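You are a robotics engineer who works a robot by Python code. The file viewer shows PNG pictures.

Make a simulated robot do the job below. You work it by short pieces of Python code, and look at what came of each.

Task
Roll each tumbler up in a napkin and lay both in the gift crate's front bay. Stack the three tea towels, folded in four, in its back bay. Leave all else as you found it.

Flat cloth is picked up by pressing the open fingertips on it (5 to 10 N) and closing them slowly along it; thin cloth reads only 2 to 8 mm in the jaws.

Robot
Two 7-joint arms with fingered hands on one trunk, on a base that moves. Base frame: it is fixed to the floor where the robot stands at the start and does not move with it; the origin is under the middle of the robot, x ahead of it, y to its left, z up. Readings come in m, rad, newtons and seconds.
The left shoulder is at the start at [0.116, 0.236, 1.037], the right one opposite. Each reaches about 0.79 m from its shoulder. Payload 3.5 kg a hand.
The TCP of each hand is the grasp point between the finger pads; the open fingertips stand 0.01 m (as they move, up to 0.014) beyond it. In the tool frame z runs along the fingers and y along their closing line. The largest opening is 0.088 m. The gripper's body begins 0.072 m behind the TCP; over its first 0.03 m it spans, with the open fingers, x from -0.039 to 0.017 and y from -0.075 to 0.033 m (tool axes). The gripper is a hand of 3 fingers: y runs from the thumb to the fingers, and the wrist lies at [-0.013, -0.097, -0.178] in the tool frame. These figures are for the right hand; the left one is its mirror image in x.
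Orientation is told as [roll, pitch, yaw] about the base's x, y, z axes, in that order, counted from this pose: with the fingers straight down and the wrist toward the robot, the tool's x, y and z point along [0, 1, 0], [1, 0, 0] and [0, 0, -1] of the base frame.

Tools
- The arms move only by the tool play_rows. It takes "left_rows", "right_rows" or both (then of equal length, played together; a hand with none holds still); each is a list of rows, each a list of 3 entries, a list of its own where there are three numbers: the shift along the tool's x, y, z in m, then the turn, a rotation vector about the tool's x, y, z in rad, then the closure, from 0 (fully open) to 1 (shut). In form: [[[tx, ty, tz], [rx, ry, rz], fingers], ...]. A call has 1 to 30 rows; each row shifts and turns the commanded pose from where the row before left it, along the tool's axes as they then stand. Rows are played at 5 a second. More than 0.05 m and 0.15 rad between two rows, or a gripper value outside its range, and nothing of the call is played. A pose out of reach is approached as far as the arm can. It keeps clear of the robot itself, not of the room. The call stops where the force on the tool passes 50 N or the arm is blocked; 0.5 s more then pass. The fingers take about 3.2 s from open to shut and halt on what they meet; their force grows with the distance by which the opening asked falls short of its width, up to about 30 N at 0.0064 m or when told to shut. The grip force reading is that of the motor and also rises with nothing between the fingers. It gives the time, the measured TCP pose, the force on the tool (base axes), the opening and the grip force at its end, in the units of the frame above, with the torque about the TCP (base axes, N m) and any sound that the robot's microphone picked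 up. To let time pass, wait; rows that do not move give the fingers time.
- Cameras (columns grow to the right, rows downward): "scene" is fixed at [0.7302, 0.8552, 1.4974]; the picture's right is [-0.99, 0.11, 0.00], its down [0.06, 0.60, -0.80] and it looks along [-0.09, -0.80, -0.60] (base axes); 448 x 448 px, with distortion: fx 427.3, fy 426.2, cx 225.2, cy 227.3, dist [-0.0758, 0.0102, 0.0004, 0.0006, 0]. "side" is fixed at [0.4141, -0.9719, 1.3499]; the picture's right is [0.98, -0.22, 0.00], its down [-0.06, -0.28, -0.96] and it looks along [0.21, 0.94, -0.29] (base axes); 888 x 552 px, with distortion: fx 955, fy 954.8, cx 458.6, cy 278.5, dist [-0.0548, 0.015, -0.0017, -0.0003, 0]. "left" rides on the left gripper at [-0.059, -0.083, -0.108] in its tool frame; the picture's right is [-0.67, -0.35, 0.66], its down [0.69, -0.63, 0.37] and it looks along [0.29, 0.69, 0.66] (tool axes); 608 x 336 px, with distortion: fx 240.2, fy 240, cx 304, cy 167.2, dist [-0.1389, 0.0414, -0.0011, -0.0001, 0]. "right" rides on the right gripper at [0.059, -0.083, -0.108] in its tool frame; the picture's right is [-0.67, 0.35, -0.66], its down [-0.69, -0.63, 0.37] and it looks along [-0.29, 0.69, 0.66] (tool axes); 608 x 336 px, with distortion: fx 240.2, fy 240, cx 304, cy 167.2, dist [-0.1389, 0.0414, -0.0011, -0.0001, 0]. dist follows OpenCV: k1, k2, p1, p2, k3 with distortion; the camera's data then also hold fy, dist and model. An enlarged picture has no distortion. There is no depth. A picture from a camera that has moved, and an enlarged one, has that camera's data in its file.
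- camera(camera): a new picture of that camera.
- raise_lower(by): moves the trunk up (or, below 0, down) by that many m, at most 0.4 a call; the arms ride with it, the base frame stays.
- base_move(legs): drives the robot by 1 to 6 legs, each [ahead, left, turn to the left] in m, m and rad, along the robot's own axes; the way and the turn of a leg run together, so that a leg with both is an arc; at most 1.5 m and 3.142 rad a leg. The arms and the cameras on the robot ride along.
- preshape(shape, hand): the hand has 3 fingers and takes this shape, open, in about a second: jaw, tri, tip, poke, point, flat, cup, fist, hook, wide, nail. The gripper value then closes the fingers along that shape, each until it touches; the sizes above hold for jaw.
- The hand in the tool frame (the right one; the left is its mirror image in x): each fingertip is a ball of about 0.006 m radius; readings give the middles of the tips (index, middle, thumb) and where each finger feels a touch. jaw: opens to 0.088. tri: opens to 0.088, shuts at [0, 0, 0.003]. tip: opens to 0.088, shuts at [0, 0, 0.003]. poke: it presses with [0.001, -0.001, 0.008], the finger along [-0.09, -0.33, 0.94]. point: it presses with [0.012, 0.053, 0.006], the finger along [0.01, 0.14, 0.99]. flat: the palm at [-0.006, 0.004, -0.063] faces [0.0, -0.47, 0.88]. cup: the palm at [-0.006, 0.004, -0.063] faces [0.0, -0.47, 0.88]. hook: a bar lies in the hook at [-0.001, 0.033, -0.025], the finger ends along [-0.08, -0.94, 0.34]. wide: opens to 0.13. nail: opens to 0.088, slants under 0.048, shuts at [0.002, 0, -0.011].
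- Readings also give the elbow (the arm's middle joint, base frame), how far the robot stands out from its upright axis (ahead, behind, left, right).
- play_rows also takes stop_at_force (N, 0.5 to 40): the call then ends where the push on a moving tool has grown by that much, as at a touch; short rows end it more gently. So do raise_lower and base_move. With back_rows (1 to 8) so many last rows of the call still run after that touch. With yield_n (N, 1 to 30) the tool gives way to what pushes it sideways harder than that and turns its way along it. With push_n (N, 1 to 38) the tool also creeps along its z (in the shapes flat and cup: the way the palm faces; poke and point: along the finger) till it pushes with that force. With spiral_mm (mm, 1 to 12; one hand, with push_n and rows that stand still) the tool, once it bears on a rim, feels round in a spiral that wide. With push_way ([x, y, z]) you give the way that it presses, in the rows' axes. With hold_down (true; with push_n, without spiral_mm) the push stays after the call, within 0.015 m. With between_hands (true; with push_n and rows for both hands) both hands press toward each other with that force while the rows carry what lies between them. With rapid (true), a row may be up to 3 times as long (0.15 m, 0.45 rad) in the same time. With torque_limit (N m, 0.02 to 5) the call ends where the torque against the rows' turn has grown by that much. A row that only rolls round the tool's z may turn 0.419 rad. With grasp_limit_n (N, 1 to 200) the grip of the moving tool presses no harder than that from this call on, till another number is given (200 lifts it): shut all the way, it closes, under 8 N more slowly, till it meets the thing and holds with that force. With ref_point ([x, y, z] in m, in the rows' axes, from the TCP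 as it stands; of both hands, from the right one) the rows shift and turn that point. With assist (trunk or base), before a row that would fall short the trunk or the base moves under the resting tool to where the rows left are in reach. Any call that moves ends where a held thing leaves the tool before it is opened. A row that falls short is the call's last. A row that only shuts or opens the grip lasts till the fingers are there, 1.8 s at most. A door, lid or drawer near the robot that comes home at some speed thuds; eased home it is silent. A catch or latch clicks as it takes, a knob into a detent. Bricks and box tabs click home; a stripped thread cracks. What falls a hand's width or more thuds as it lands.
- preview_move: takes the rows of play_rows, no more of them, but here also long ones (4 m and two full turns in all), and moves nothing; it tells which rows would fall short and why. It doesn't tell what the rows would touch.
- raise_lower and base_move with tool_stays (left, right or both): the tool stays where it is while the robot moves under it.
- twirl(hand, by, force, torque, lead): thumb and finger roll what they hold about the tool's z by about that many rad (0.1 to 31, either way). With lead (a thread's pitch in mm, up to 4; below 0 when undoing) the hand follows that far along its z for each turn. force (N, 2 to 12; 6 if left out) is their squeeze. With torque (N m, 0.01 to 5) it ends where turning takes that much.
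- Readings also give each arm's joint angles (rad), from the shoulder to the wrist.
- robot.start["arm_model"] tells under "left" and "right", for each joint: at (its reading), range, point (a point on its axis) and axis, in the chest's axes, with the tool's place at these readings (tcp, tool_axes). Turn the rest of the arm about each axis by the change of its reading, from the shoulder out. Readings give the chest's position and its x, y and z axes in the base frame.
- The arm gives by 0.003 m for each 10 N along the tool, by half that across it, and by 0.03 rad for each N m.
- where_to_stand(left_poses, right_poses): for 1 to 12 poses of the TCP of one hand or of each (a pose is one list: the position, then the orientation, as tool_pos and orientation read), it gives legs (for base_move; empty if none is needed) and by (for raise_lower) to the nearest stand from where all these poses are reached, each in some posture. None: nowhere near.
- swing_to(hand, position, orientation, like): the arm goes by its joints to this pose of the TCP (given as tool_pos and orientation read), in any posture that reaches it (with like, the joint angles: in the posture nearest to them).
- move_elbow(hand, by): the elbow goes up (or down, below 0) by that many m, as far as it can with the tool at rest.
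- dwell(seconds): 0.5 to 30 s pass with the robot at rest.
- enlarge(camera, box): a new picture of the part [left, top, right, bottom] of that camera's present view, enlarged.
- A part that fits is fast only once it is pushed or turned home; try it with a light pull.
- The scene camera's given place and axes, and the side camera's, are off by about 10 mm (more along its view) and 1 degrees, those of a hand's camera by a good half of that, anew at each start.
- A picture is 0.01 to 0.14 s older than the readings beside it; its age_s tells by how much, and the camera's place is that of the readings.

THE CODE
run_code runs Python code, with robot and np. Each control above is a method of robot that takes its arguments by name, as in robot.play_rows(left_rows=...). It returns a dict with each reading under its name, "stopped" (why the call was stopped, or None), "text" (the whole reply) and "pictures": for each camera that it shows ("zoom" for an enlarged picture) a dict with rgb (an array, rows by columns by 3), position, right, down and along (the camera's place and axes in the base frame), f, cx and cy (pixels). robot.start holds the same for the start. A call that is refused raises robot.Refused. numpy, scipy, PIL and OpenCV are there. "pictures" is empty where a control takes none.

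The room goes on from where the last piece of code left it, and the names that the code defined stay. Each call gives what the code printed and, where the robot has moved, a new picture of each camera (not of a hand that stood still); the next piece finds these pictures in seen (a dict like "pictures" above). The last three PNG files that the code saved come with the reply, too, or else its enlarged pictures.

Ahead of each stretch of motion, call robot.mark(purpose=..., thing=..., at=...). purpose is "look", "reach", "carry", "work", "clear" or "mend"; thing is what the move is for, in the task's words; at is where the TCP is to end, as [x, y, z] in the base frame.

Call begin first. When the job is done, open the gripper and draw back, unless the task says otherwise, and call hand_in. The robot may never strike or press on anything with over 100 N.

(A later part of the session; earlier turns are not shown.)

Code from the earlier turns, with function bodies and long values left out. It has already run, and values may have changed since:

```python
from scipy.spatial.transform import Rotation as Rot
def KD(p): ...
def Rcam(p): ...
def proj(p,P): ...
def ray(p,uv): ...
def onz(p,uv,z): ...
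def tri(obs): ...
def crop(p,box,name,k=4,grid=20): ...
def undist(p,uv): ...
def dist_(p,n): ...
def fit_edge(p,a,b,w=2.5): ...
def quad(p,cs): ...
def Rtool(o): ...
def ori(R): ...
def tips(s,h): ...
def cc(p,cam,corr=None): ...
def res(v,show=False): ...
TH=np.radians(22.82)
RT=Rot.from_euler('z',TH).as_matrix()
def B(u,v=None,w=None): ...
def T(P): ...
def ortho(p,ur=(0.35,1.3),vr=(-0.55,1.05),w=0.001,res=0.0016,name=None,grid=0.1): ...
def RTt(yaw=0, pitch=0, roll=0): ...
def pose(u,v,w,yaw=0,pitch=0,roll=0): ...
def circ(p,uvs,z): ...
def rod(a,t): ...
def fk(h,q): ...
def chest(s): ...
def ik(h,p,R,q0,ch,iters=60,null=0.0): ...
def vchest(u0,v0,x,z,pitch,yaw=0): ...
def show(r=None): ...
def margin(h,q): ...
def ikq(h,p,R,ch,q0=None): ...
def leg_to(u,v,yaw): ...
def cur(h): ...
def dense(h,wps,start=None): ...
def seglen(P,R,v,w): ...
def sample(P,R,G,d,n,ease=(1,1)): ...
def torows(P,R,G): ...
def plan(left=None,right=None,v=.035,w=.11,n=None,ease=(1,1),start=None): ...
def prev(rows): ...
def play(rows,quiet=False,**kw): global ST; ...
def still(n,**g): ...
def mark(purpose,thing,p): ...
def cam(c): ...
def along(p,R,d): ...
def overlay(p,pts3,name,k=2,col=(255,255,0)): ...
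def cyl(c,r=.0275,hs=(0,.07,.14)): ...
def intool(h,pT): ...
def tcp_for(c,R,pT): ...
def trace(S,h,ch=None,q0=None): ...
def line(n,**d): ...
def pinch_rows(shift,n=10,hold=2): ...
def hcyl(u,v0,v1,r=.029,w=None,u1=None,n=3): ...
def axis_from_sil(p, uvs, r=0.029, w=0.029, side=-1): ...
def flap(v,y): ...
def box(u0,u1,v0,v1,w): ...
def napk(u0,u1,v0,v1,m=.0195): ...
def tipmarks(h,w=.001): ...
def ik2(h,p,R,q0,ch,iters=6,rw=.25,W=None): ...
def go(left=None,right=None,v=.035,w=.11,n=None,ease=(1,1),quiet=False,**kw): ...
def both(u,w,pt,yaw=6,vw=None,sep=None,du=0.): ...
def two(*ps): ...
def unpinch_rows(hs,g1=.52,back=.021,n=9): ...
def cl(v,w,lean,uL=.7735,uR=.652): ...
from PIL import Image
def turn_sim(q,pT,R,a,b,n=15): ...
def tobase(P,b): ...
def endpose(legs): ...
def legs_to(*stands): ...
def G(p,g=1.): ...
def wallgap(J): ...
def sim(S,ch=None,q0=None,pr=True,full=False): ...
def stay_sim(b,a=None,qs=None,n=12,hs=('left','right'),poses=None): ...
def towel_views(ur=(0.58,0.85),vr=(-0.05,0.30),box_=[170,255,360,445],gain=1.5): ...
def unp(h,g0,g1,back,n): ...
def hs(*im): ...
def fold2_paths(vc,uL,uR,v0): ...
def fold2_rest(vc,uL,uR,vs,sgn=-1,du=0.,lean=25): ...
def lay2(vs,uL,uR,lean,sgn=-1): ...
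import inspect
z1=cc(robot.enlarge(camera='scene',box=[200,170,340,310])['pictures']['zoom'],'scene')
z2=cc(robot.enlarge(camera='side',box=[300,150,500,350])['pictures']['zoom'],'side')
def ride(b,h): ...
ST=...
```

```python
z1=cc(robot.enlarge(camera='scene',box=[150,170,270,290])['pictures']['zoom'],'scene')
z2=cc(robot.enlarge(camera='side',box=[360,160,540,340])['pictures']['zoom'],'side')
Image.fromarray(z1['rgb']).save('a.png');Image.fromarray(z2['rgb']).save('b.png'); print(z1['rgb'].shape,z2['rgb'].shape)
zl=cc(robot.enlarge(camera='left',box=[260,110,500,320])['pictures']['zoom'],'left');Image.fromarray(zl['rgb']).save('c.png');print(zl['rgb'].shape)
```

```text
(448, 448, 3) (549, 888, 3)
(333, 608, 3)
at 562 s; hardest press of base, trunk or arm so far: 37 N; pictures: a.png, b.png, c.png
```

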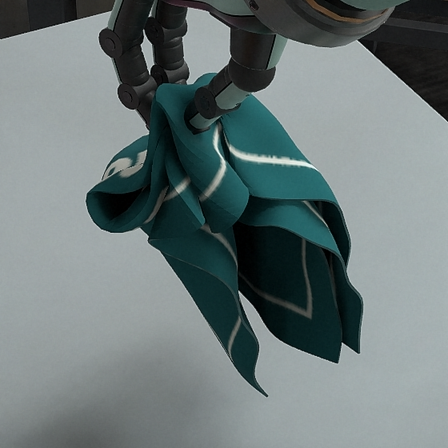

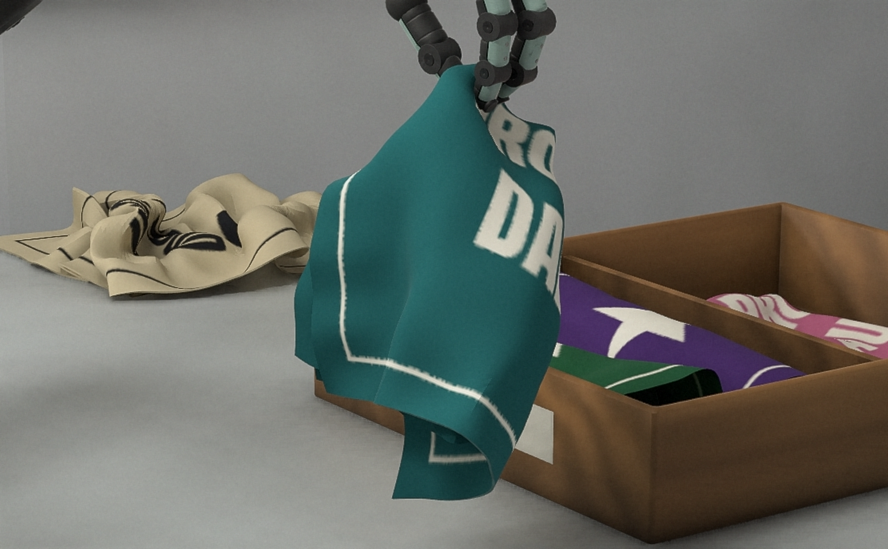

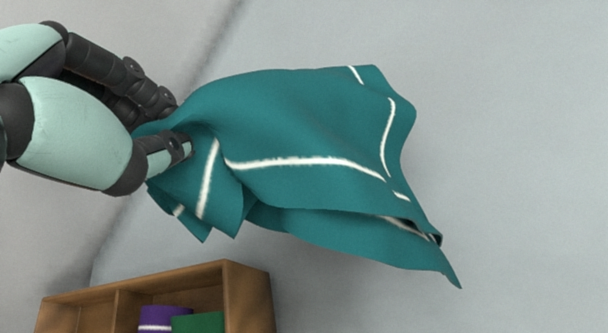

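```python
p,R=cur('left'); Ry=RT@Rot.from_euler('z',-69,degrees=True).as_matrix()
def rel(X): return (Ry.T@(X-p)).round(3)
for nm,obs in [('A',[(z1,(268,396)),(z2,(392,498))]),('B',[(z1,(338,363)),(z2,(296,358))]),('B2',[(z1,(338,363)),(zl,(461,288))]),('C',[(z1,(361,353)),(zl,(441,245))]),('C2',[(z1,(361,353)),(z2,(314,390))]),('D',[(z2,(492,492)),(zl,(376,66))]),('D2',[(z2,(405,413)),(zl,(415,108))])]:
    X,e=tri([(a,np.array(b,float)) for a,b in obs]); print(nm,T(X).round(3),'rel(at yaw0: du,dv,dw)',rel(X),np.round(e,1))
```

```text
A [ 0.716 -0.008  0.055] rel(at yaw0: du,dv,dw) [-0.013 -0.04  -0.185] [1.5 1.6]
B [0.701 0.041 0.112] rel(at yaw0: du,dv,dw) [-0.064 -0.036 -0.128] [8.7 8.8]
B2 [0.7   0.037 0.107] rel(at yaw0: du,dv,dw) [-0.061 -0.039 -0.134] [6.3 8.6]
C [0.693 0.026 0.108] rel(at yaw0: du,dv,dw) [-0.053 -0.049 -0.132] [17.2 22.2]
C2 [0.69  0.027 0.102] rel(at yaw0: du,dv,dw) [-0.055 -0.051 -0.138] [11.5 12.1]
D [ 0.693 -0.116  0.092] rel(at yaw0: du,dv,dw) [ 0.079 -0.1   -0.148] [3.8 2.3]
D2 [ 0.684 -0.059  0.113] rel(at yaw0: du,dv,dw) [ 0.023 -0.088 -0.127] [11.1  9.2]
at 562 s; hardest press of base, trunk or arm so far: 37 N; pictures: none, as the robot has not moved
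```

```python
for pt in (10,14,18):
    path=[([.90,-.025,.245],RTt(-42,12)),([1.04,-.005,.235],RTt(-12,pt+3)),([1.105,.018,.20],RTt(-2,pt)),([1.122,.04,.17],RTt(0,pt-3))]
    rows,S=plan(left=path); q=sim(S)
    path2=[([1.127,.085,.13],RTt(0,pt-6)),([1.13,.135,.10],RTt(0,5)),([1.13,.185,.07],RTt(0,3)),([1.13,.222,.04],RTt(0,1))]
    rows2,S2=plan(left=path2,start={'left':(B(path[-1][0]),path[-1][1])}); sim(S2,q0=q)
```

```text
left BAD n 15 err 0.012 margin 0.17 min|j6| 1.32 low elbow [0.73 0.15 0.26] wall 0.409 q [ 1.85  1.41 -1.35  0.35  1.61 -1.36  0.88]
left BAD n 9 err 0.012 margin 0.21 min|j6| 1.08 low elbow [0.74 0.27 0.21] wall 0.507 q [ 1.08  1.71 -1.09  0.49  2.08 -1.08  0.55]
left ok n 15 err 0.000 margin 0.38 min|j6| 1.27 low elbow [0.73 0.16 0.26] wall 0.409 q [ 1.86  1.44 -1.43  0.42  1.6  -1.27  0.91]
left ok n 9 err 0.000 margin 0.38 min|j6| 1.03 low elbow [0.74 0.26 0.22] wall 0.510 q [ 1.25  1.72 -1.4   0.5   2.21 -1.03  0.52]
left ok n 15 err 0.000 margin 0.41 min|j6| 1.22 low elbow [0.74 0.19 0.26] wall 0.409 q [ 1.83  1.55 -1.47  0.66  1.52 -1.22  1.08]
left ok n 9 err 0.000 margin 0.46 min|j6| 1.02 low elbow [0.74 0.26 0.22] wall 0.511 q [ 1.28  1.72 -1.47  0.5   2.24 -1.02  0.52]
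at 562 s; hardest press of base, trunk or arm so far: 37 N; pictures: none, as the robot has not moved
```

```python
pt=15
mark('carry','teal tea towel',[1.13,.222,.04])
go(left=[([.90,-.025,.245],RTt(-42,12)),([1.04,-.005,.235],RTt(-12,pt+3)),([1.105,.018,.20],RTt(-2,pt)),([1.122,.04,.17],RTt(0,pt-3))],v=.03)
```

```text
left ok n 16 err 0.000 margin 0.41 min|j6| 1.26 low elbow [0.73 0.17 0.26] wall 0.409 q [ 1.85  1.48 -1.44  0.5   1.58 -1.26  0.96]
t 566.3 stopped: None
left T [1.1216 0.0386 0.1699] z [ 0.21  0.   -0.98] y [0.98 0.   0.21] F [-1.1  2.2  1. ] w 0.0078 ff 30.6 q [ 1.84  1.48 -1.4   0.5   1.56 -1.27  0.96] elb [0.74 0.17 0.26]
right T [ 0.1857 -0.3456  0.1509] z [ 0.25 -0.09 -0.97] y [ 0.91 -0.31  0.26] F [ 0.2 -1.2  0.2] w 0.0432 ff 0.1 q [ 1.19  1.82 -0.58  2.1   2.26 -0.92  0.16] elb [-0.2  -0.18  0.25]
base [0.1815 0.2116] -63.7 chest [0.2101 0.1604 0.1723] pitch 16.4 [-0.127, 0.328]
left joints allow a turn about the tool's z of : [0.524, -0.175]
hardest press of base, trunk or arm so far : 37 N
stops so far : 3
at 566 s; hardest press of base, trunk or arm so far: 37 N; pictures: scene, left, side
```

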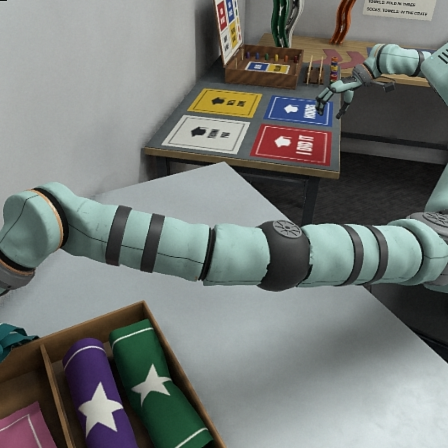

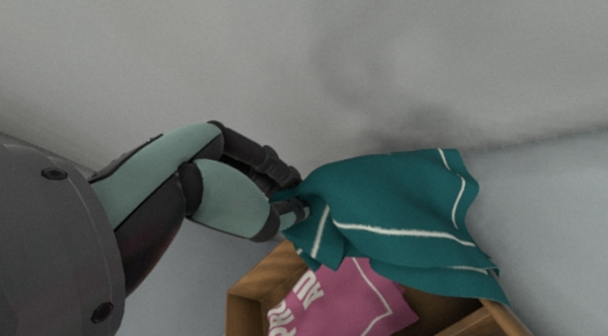

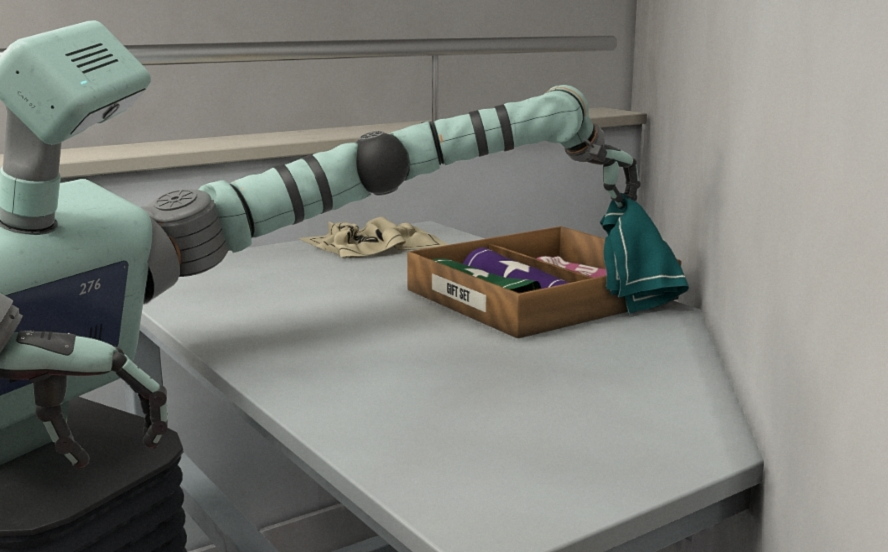

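```python
go(left=[([1.127,.08,.13],RTt(0,9)),([1.13,.13,.105],RTt(0,6))],v=.025)
z2=cc(robot.enlarge(camera='side',box=[500,170,720,330])['pictures']['zoom'],'side');Image.fromarray(z2['rgb']).save('b.png')
pl=cam('left'); ortho(pl,(0.98,1.28),(-.12,.32),0.069,res=.0006,grid=.05,name='a.png')
```

```text
left ok n 7 err 0.000 margin 0.48 min|j6| 1.17 low elbow [0.74 0.23 0.24] wall 0.542 q [ 1.58  1.67 -1.38  0.6   1.8  -1.17  0.83]
t 568.3 stopped: None
left T [1.1297 0.1308 0.1049] z [ 0.11 -0.   -0.99] y [ 0.99 -0.    0.11] F [0.1 0.6 2.4] w 0.0078 ff 29.9 q [ 1.55  1.68 -1.34  0.61  1.79 -1.16  0.82] elb [0.74 0.24 0.24]
right T [ 0.1858 -0.3456  0.1508] z [ 0.24 -0.09 -0.97] y [ 0.91 -0.31  0.26] F [ 0.2 -0.8  0.3] w 0.0432 ff 0.1 q [ 1.19  1.82 -0.58  2.1   2.26 -0.92  0.16] elb [-0.2  -0.18  0.25]
base [0.1815 0.2116] -63.7 chest [0.2101 0.1606 0.1723] pitch 16.4 [-0.127, 0.328]
left joints allow a turn about the tool's z of : [0.349, -0.349]
hardest press of base, trunk or arm so far : 37 N
stops so far : 3
at 569 s; hardest press of base, trunk or arm so far: 37 N; pictures: scene, left, side, b.png, a.png
```

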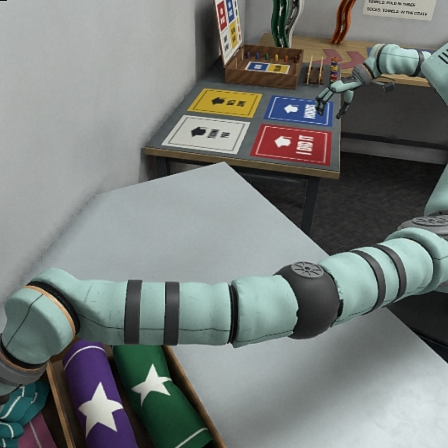

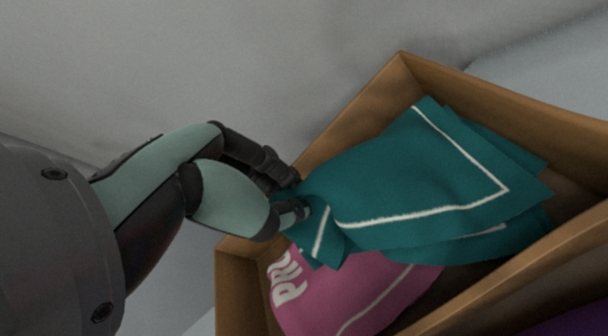

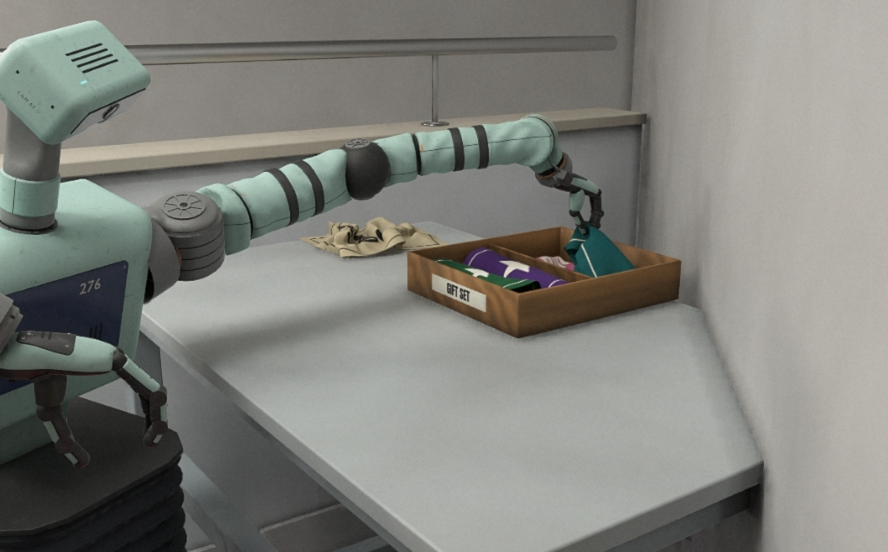

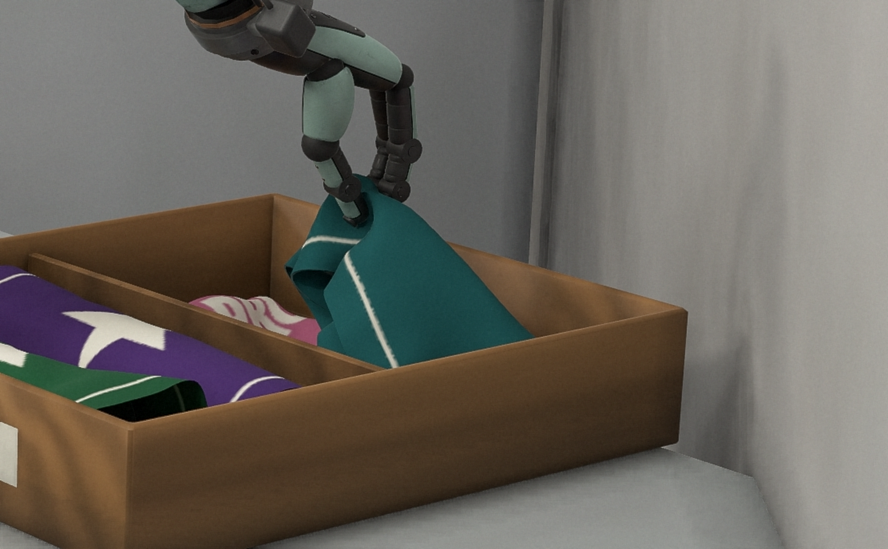

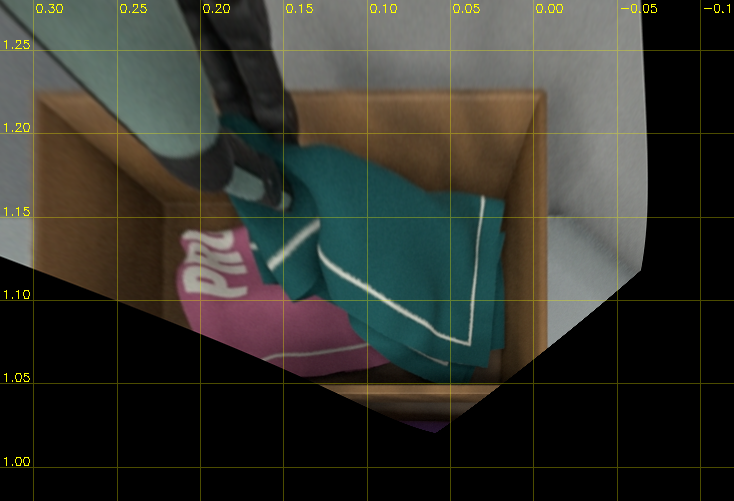

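```python
zl=cc(robot.enlarge(camera='left',box=[220,60,608,336])['pictures']['zoom'],'left')
a=ortho(zl,(1.0,1.26),(-.04,.32),0.012,res=.0004,grid=.025); Image.fromarray(np.clip(a*1.5,0,255).astype('u1')).save('a.png')
```

```text
at 569 s; hardest press of base, trunk or arm so far: 37 N; pictures: a.png
```

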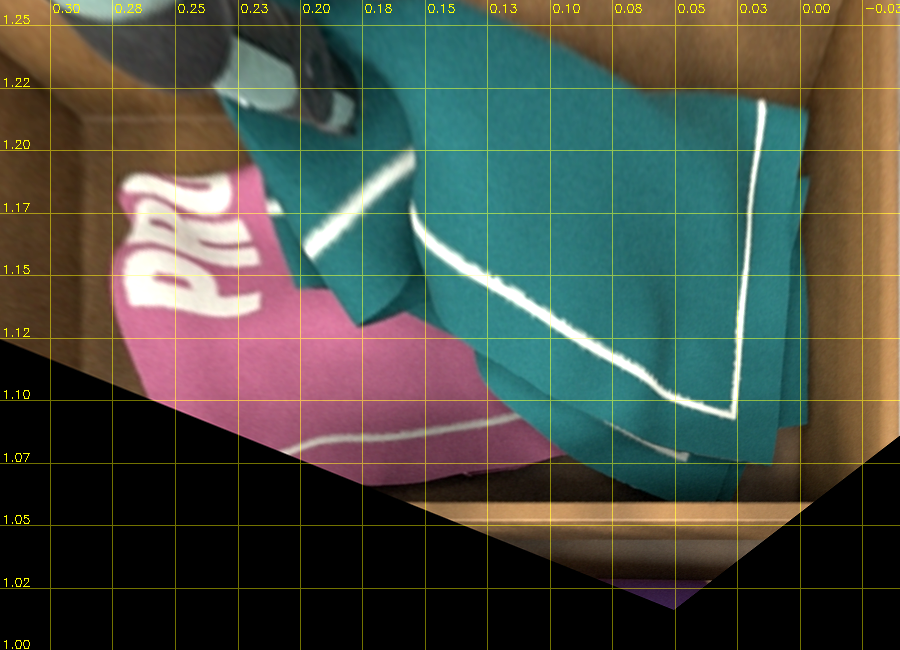

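```python
go(left=[([1.13,.175,.108],RTt(0,5)),([1.13,.205,.08],RTt(0,3)),([1.13,.222,.045],RTt(0,1))],v=.022)
zl=cam('left')
a=ortho(zl,(1.0,1.26),(-.04,.32),0.02,res=.0004,grid=.025); Image.fromarray(np.clip(a*1.5,0,255).astype('u1')).save('a.png')
```

```text
left ok n 8 err 0.000 margin 0.47 min|j6| 1.04 low elbow [0.74 0.26 0.22] wall 0.507 q [ 1.24  1.73 -1.37  0.51  2.19 -1.04  0.53]
t 571.4 stopped: None
left T [1.13   0.2211 0.0446] z [ 0.01  0.   -1.  ] y [1.   0.01 0.01] F [-0.9  2.1  1.8] w 0.0078 ff 30.0 q [ 1.21  1.71 -1.3   0.46  2.17 -1.07  0.52] elb [0.74 0.26 0.21]
right T [ 0.1859 -0.3454  0.1509] z [ 0.24 -0.09 -0.97] y [ 0.91 -0.31  0.26] F [-0.3 -0.6  0.6] w 0.0432 ff 0.0 q [ 1.19  1.82 -0.58  2.1   2.26 -0.92  0.16] elb [-0.2  -0.18  0.25]
base [0.1815 0.2116] -63.7 chest [0.2101 0.1609 0.1723] pitch 16.4 [-0.127, 0.328]
left joints allow a turn about the tool's z of : [0.175, -0.349]
hardest press of base, trunk or arm so far : 37 N
stops so far : 3
at 572 s; hardest press of base, trunk or arm so far: 37 N; pictures: scene, left, side, a.png
```

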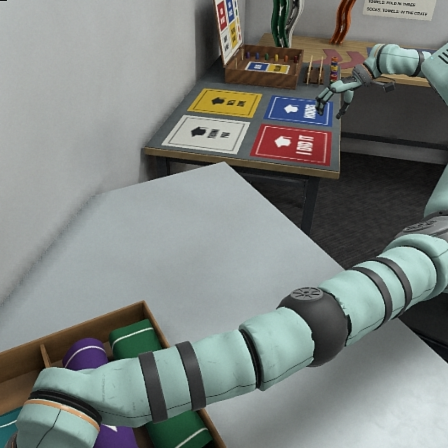

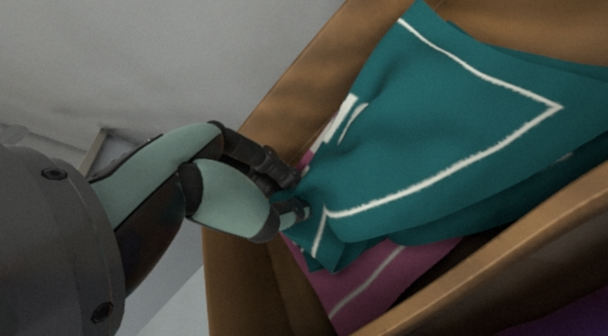

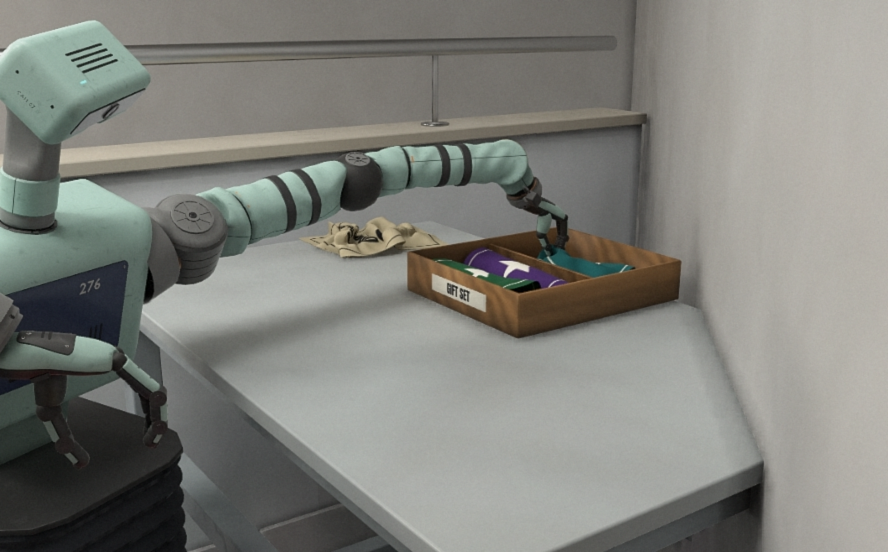

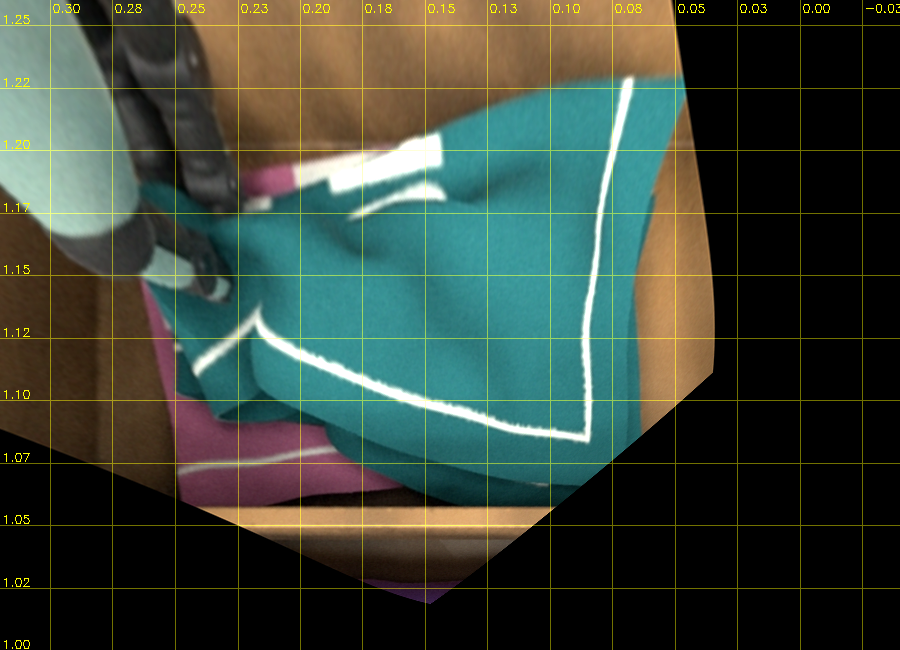

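```python
play(line(2,left=[-.002,-.001,-.014]),quiet=True)
r=still(2,left=1.); r['left']+=unpinch_rows(['left'],g1=.36,back=0,n=10)['left']
play(r,push_n=5)
```

```text
t 577.5 stopped: None
left T [1.1275 0.2201 0.0266] z [ 0.01  0.   -1.  ] y [1.   0.01 0.01] F [-0.   1.2  1.9] w 0.0551 ff 0.0 q [ 1.14  1.73 -1.31  0.54  2.18 -1.    0.55] elb [0.74 0.27 0.21]
right T [ 0.1858 -0.3454  0.1509] z [ 0.24 -0.09 -0.97] y [ 0.91 -0.31  0.26] F [-0.6 -0.8  0.5] w 0.0432 ff 0.0 q [ 1.19  1.82 -0.58  2.1   2.26 -0.92  0.16] elb [-0.2  -0.18  0.25]
base [0.1815 0.2116] -63.7 chest [0.2101 0.1609 0.1723] pitch 16.4 [-0.127, 0.328]
left_mean force : [-1.83, 0.99, 3.82]
right_mean force : [-0.14, -0.96, 0.48]
left joints allow a turn about the tool's z of : [0.175, -0.524]
hardest press of base, trunk or arm so far : 37 N
stops so far : 3
at 577 s; hardest press of base, trunk or arm so far: 37 N; pictures: scene, left, side
```

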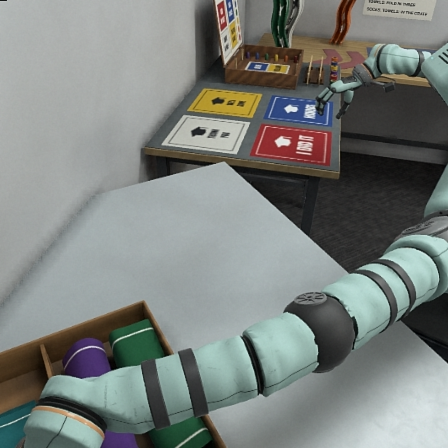

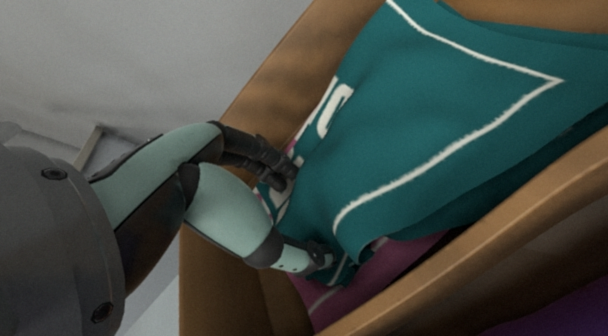

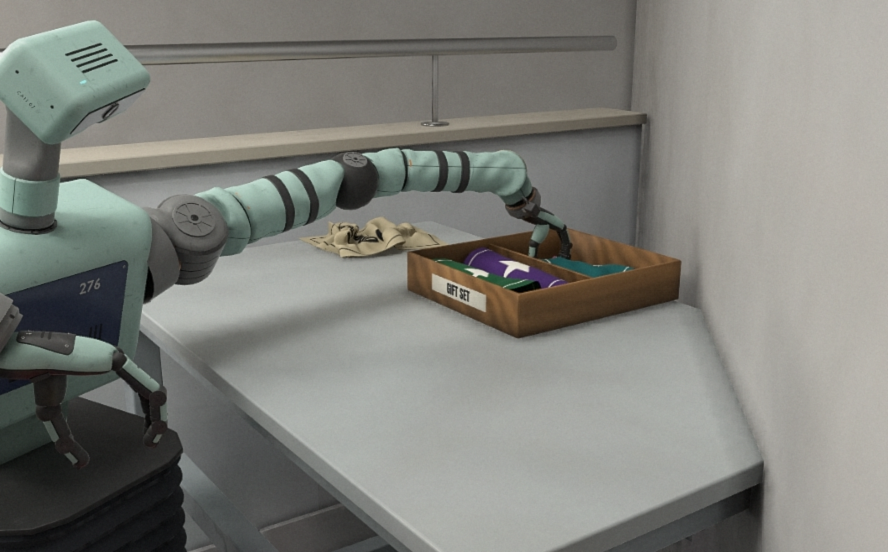

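```python
mark('clear','teal tea towel',[1.115,.222,.125])
go(left=[([1.128,.22,.06],RTt(0,2)),([1.115,.222,.13],RTt(0,6))],v=.03)
zl=cc(robot.enlarge(camera='left',box=[250,80,608,336])['pictures']['zoom'],'left')
a=ortho(zl,(1.0,1.26),(-.04,.32),0.03,res=.0004,grid=.025); Image.fromarray(np.clip(a*1.5,0,255).astype('u1')).save('a.png')
z2=cc(robot.enlarge(camera='side',box=[500,200,700,320])['pictures']['zoom'],'side');Image.fromarray(z2['rgb']).save('b.png')
```

```text
left ok n 6 err 0.000 margin 0.53 min|j6| 1.00 low elbow [0.74 0.27 0.21] wall 0.472 q [ 1.35  1.92 -1.24  0.78  1.94 -1.14  0.74]
t 579.1 stopped: None
left T [1.1147 0.2222 0.1296] z [ 0.11 -0.01 -0.99] y [ 0.99 -0.01  0.11] F [-1.5  0.4 -0.9] w 0.0554 ff 0.1 q [ 1.3   1.93 -1.21  0.77  1.96 -1.12  0.71] elb [0.72 0.31 0.26]
right T [ 0.186  -0.3456  0.1507] z [ 0.24 -0.09 -0.97] y [ 0.91 -0.31  0.26] F [-0.5 -0.7  0.8] w 0.0432 ff 0.1 q [ 1.19  1.82 -0.58  2.1   2.26 -0.92  0.16] elb [-0.2  -0.18  0.25]
base [0.1815 0.2116] -63.7 chest [0.2101 0.1609 0.1723] pitch 16.4 [-0.127, 0.328]
left joints allow a turn about the tool's z of : [0.524, -0.698]
hardest press of base, trunk or arm so far : 37 N
stops so far : 3
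at 579 s; hardest press of base, trunk or arm so far: 37 N; pictures: scene, left, side, a.png, b.png
```

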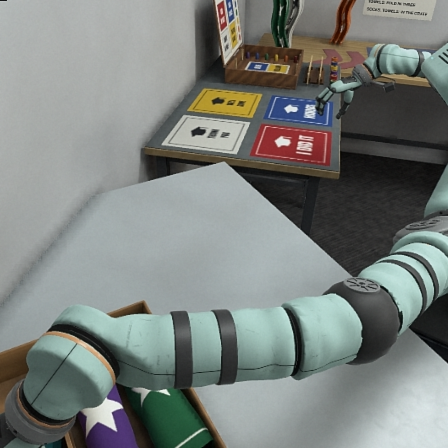

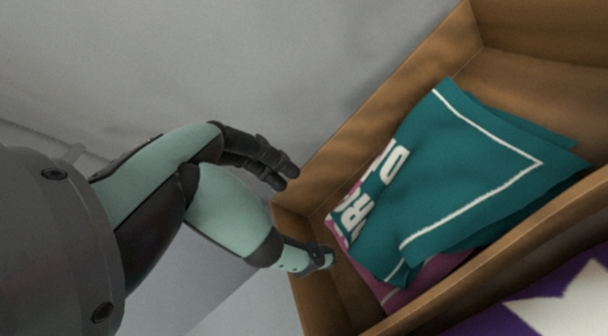

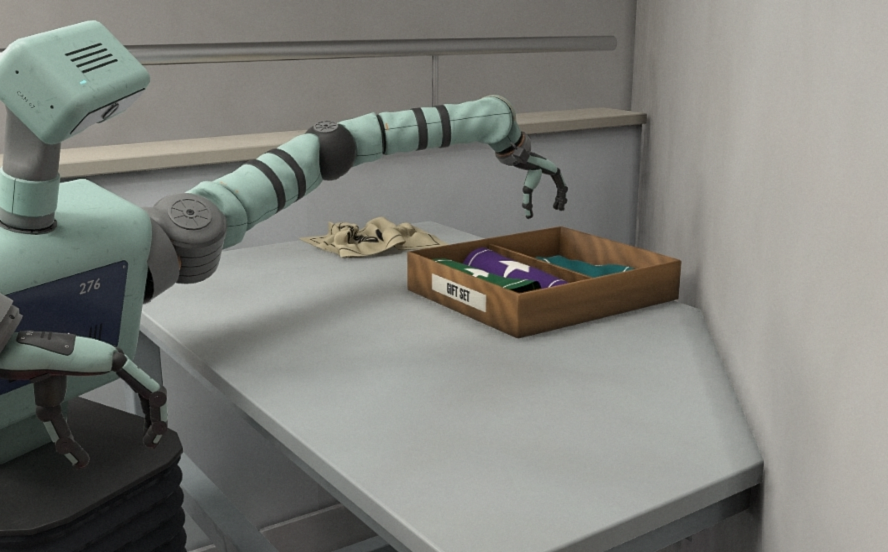

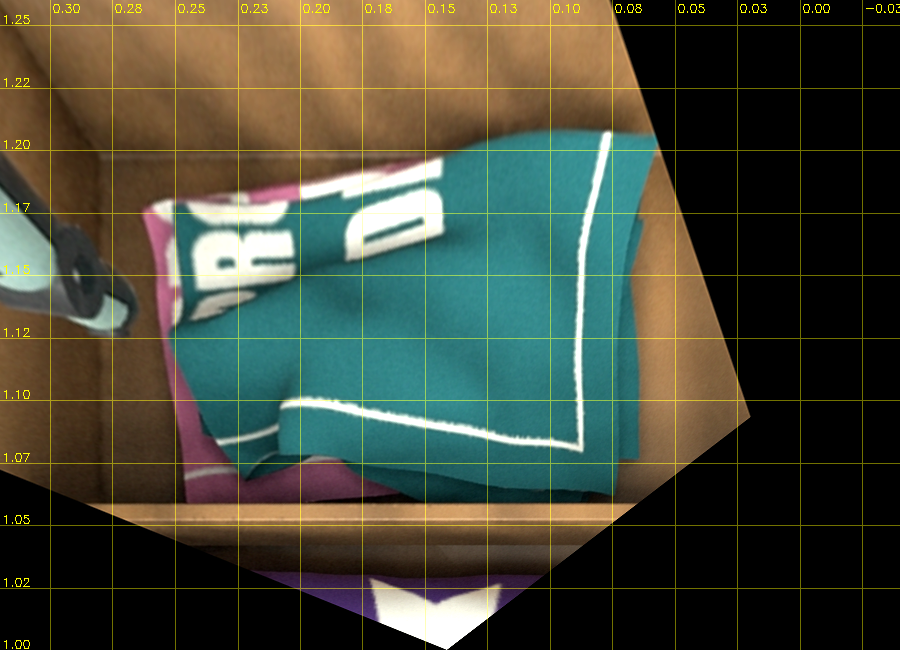

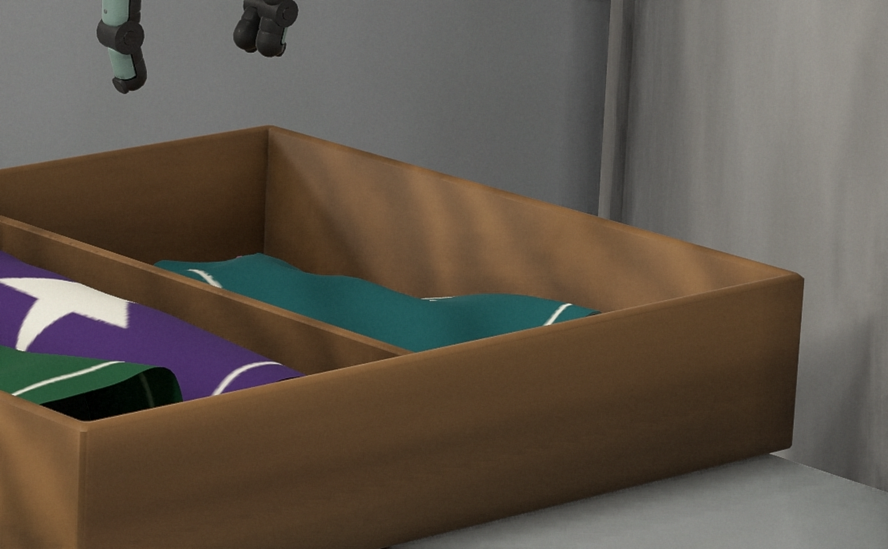

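```python
zb=cc(robot.enlarge(camera='side',box=[295,195,450,285])['pictures']['zoom'],'side');Image.fromarray(zb['rgb']).save('a.png')
a=ortho(zb,(.75,1.25),(.35,.85),0.003,res=.0007,grid=.05,name='b.png')
import os,glob
print(sorted(glob.glob('*.png'))[:80]); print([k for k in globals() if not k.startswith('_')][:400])
```

```text
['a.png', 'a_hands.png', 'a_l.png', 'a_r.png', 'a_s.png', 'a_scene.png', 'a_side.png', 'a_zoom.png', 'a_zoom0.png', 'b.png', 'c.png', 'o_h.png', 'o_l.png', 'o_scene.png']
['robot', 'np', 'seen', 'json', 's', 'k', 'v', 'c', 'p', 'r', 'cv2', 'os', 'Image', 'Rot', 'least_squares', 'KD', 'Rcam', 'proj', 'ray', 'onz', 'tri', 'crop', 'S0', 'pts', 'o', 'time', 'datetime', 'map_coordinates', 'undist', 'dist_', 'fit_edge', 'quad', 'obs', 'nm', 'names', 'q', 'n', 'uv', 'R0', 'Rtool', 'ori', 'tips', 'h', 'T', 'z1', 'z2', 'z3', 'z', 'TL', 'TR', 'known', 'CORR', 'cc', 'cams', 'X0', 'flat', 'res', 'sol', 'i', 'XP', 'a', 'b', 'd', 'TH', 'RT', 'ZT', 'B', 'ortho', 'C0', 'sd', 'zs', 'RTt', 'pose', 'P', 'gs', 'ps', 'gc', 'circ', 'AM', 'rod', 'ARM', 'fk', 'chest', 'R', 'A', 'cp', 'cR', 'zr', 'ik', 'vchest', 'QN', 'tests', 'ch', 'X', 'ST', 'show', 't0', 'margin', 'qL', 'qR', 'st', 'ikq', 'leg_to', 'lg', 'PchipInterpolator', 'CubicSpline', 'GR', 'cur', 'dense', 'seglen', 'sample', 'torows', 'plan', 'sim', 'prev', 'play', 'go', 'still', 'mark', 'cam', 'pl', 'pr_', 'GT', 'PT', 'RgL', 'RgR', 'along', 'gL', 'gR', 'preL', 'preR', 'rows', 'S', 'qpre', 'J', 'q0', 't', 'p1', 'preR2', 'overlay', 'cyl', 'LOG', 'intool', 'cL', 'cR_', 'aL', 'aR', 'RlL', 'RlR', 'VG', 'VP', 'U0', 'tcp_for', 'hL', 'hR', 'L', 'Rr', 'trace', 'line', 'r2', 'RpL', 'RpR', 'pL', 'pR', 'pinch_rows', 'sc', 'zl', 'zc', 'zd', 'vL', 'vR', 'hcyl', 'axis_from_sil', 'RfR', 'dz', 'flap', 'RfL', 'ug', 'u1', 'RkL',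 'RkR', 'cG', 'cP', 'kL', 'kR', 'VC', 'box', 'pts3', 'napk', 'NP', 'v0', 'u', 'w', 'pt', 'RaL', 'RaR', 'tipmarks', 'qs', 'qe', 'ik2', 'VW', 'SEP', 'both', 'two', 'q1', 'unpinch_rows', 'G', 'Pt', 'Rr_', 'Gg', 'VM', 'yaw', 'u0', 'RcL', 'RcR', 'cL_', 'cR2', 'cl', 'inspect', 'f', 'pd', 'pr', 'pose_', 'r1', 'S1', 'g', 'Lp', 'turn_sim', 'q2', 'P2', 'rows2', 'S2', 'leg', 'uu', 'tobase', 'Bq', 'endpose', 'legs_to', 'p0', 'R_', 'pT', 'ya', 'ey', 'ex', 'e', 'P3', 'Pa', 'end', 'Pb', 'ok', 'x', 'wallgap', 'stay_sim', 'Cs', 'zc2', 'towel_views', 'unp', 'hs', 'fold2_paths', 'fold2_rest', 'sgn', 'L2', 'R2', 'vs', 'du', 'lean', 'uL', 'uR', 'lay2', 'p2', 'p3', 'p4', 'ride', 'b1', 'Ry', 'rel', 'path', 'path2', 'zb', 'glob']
at 579 s; hardest press of base, trunk or arm so far: 37 N; pictures: a.png, b.png
```

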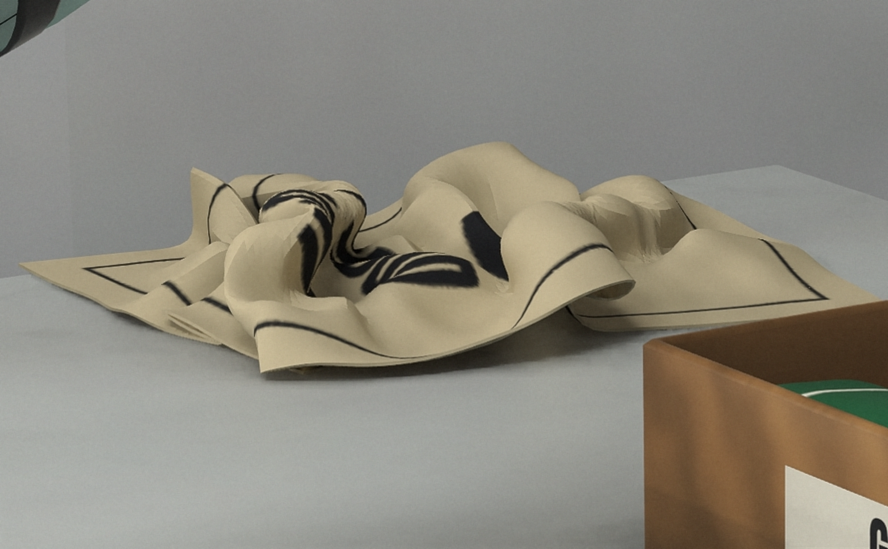

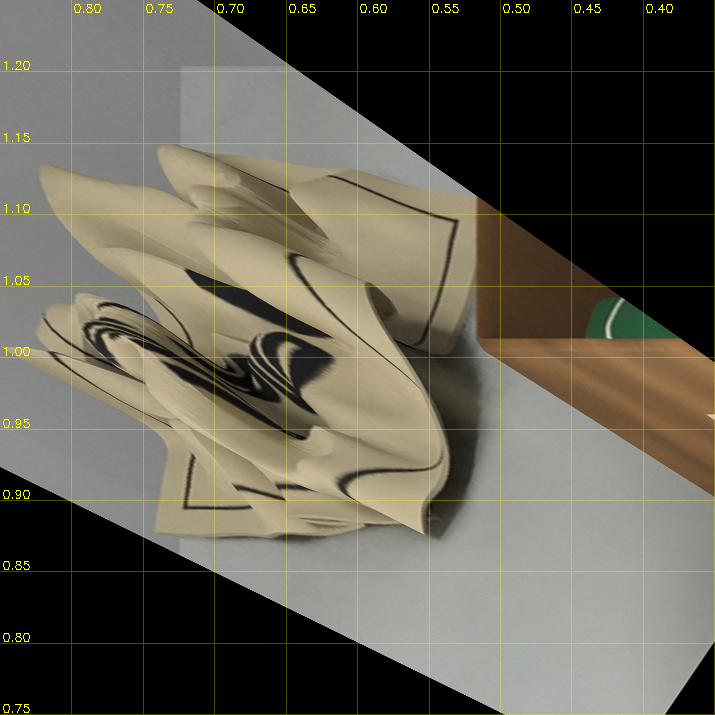

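```python
P1=[([1.03,.26,.17],RTt(-4,6)),([.90,.33,.185],RTt(-12,5))]
rows,S=plan(left=P1); q1=sim(S)
pl=(B(P1[-1][0]),P1[-1][1])
qa,ch=stay_sim((.155,.27,-40),qs=q1,hs=('left',),poses={'left':pl})
for b in [(.16,.44,0),(.16,.40,0),(.13,.44,5),(.16,.40,8),(.12,.46,0),(.16,.36,10)]:
    print('==',b)
    qb,ch=stay_sim(b,a=(.155,.27,-40),qs=qa,hs=('left',),poses={'left':pl})
    prr=ride(b,'right'); qb['right']=np.array(ST['right_joint angles'])
    for yl,yr in [(0,20),(-8,12)]:
        Lw=[([.88,.55,.16],RTt(-6,8)),([.885,.70,.10],RTt(yl,4)),([.905,.708,.015],RTt(yl,1))]
        Rw=[([.78,.40,.15],RTt(30,10)),([.88,.55,.10],RTt(yr,4)),([.90,.572,.015],RTt(yr,0))]
        rows,S=plan(left=Lw,right=Rw,start={'left':pl,'right':prr}); q=sim(S,ch,qb)
```

```text
left BAD n 9 err 0.146 margin 0.02 min|j6| 1.06 low elbow [0.72 0.31 0.26] wall 0.332 q [ 1.77  2.55 -1.38  1.85  2.05 -1.39  0.77]
left q [ 2.02  1.93 -1.44  1.7   1.85 -1.51  1.17] err 0.125 elb [0.6  0.57 0.27] wall first/min/last [0.326 0.217 0.217]
== (0.16, 0.44, 0)
left q [ 2.25 -0.01 -1.27  0.05  1.79 -1.35  0.76] err 0.037 elb [0.52 0.5  0.26] wall first/min/last [0.217 0.092 0.092]
left BAD n 17 err 1.015 margin 0.02 min|j6| 1.29 low elbow [0.55 0.73 0.06] wall 0.056 q [ 1.31  0.44  0.11  1.12  0.84 -1.82  0.65]
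right BAD n 17 err 0.038 margin 0.02 min|j6| 0.93 low elbow [0.53 0.38 0.19] wall 0.279 q [ 1.98 -0.11 -1.07  0.05  1.48 -1.11  0.58]
left BAD n 17 err 1.011 margin 0.02 min|j6| 1.29 low elbow [0.55 0.73 0.06] wall 0.048 q [ 1.32  0.44  0.16  1.09  0.9  -1.81  0.48]
right BAD n 17 err 0.038 margin 0.02 min|j6| 0.93 low elbow [0.52 0.38 0.18] wall 0.268 q [ 1.99 -0.13 -1.12  0.05  1.43 -1.15  0.79]
== (0.16, 0.4, 0)
left q [ 2.25  0.05 -1.27  0.05  1.84 -1.35  0.7 ] err 0.015 elb [0.53 0.48 0.27] wall first/min/last [0.217 0.132 0.132]
left BAD n 18 err 0.980 margin 0.02 min|j6| 1.34 low elbow [0.55 0.72 0.06] wall 0.061 q [ 1.3   0.54  0.09  1.08  0.92 -1.78  0.59]
right BAD n 18 err 0.060 margin 0.02 min|j6| 0.93 low elbow [0.52 0.35 0.18] wall 0.292 q [ 1.99 -0.17 -1.1   0.05  1.43 -1.1   0.66]
left BAD n 18 err 0.979 margin 0.02 min|j6| 1.34 low elbow [0.54 0.77 0.1 ] wall -0.000 q [ 1.33  0.77 -0.29  1.04  1.28 -1.58  0.54]
right BAD n 18 err 0.060 margin 0.02 min|j6| 0.93 low elbow [0.51 0.36 0.18] wall 0.283 q [ 2.01 -0.18 -1.14  0.05  1.38 -1.15  0.86]
== (0.13, 0.44, 5)
left q [ 2.18  0.09 -1.3   0.35  1.73 -1.35  0.91] err 0.096 elb [0.5  0.57 0.25] wall first/min/last [0.217 0.083 0.083]
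left BAD n 17 err 0.093 margin 0.32 min|j6| 1.14 low elbow [0.52 0.77 0.18] wall -0.015 q [ 1.77  0.66 -1.21  0.64  1.65 -1.14  0.63]
right BAD n 17 err 0.043 margin 0.42 min|j6| 0.93 low elbow [0.55 0.33 0.17] wall 0.281 q [ 1.87  0.17 -1.15  0.45  1.45 -1.19  0.81]
left BAD n 17 err 0.093 margin 0.32 min|j6| 1.13 low elbow [0.52 0.76 0.18] wall -0.020 q [ 1.75  0.65 -1.15  0.58  1.73 -1.13  0.39]
right BAD n 17 err 0.042 margin 0.37 min|j6| 0.93 low elbow [0.54 0.35 0.18] wall 0.269 q [ 1.89  0.13 -1.16  0.41  1.38 -1.24  0.98]
== (0.16, 0.4, 8)
left q [ 2.21  0.07 -1.29  0.35  1.78 -1.35  0.86] err 0.058 elb [0.52 0.54 0.26] wall first/min/last [0.217 0.118 0.118]
left BAD n 17 err 1.012 margin 0.02 min|j6| 1.30 low elbow [0.51 0.55 0.09] wall 0.069 q [ 1.5   0.3   0.22  0.8   0.63 -1.62  0.4 ]
right BAD n 17 err 0.020 margin 0.02 min|j6| 0.93 low elbow [0.55 0.37 0.19] wall 0.270 q [ 1.97 -0.03 -1.07  0.05  1.46 -1.13  0.65]
left BAD n 17 err 1.006 margin 0.02 min|j6| 1.30 low elbow [0.52 0.56 0.09] wall 0.054 q [ 1.51  0.33  0.22  0.75  0.74 -1.61  0.24]
right BAD n 17 err 0.024 margin 0.41 min|j6| 0.93 low elbow [0.57 0.33 0.18] wall 0.263 q [ 1.9   0.12 -1.17  0.44  1.39 -1.29  1.09]
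== (0.12, 0.46, 0)
left q [ 2.16  0.18 -1.35  0.41  1.76 -1.36  0.96] err 0.092 elb [0.51 0.58 0.26] wall first/min/last [0.217 0.072 0.072]
left BAD n 17 err 0.090 margin 0.37 min|j6| 1.13 low elbow [0.52 0.79 0.19] wall -0.029 q [ 1.75  0.81 -1.3   0.79  1.67 -1.13  0.75]
right BAD n 17 err 0.065 margin 0.02 min|j6| 0.93 low elbow [0.5  0.39 0.18] wall 0.288 q [ 1.95 -0.06 -1.08  0.05  1.48 -1.09  0.52]
left BAD n 17 err 0.090 margin 0.37 min|j6| 1.11 low elbow [0.52 0.79 0.19] wall -0.034 q [ 1.73  0.81 -1.23  0.75  1.74 -1.11  0.51]
right BAD n 17 err 0.063 margin 0.02 min|j6| 0.93 low elbow [0.49 0.39 0.18] wall 0.278 q [ 1.97 -0.08 -1.13  0.05  1.41 -1.12  0.73]
== (0.16, 0.36, 10)
left q [ 2.2   0.11 -1.28  0.41  1.81 -1.34  0.82] err 0.051 elb [0.52 0.52 0.26] wall first/min/last [0.217 0.155 0.155]
left BAD n 17 err 0.051 margin 0.33 min|j6| 1.11 low elbow [0.51 0.73 0.18] wall 0.019 q [ 1.76  0.7  -1.23  0.63  1.76 -1.11  0.46]
right BAD n 17 err 0.035 margin 0.02 min|j6| 0.93 low elbow [0.54 0.35 0.19] wall 0.281 q [ 1.97 -0.05 -1.08  0.05  1.41 -1.14  0.72]
left BAD n 17 err 0.051 margin 0.32 min|j6| 1.13 low elbow [0.52 0.72 0.18] wall 0.018 q [ 1.75  0.67 -1.16  0.53  1.85 -1.13  0.2 ]
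right BAD n 17 err 0.038 margin 0.40 min|j6| 0.93 low elbow [0.58 0.3  0.18] wall 0.275 q [ 1.91  0.13 -1.26  0.48  1.42 -1.28  1.18]
at 579 s; hardest press of base, trunk or arm so far: 37 N; pictures: none, as the robot has not moved
```

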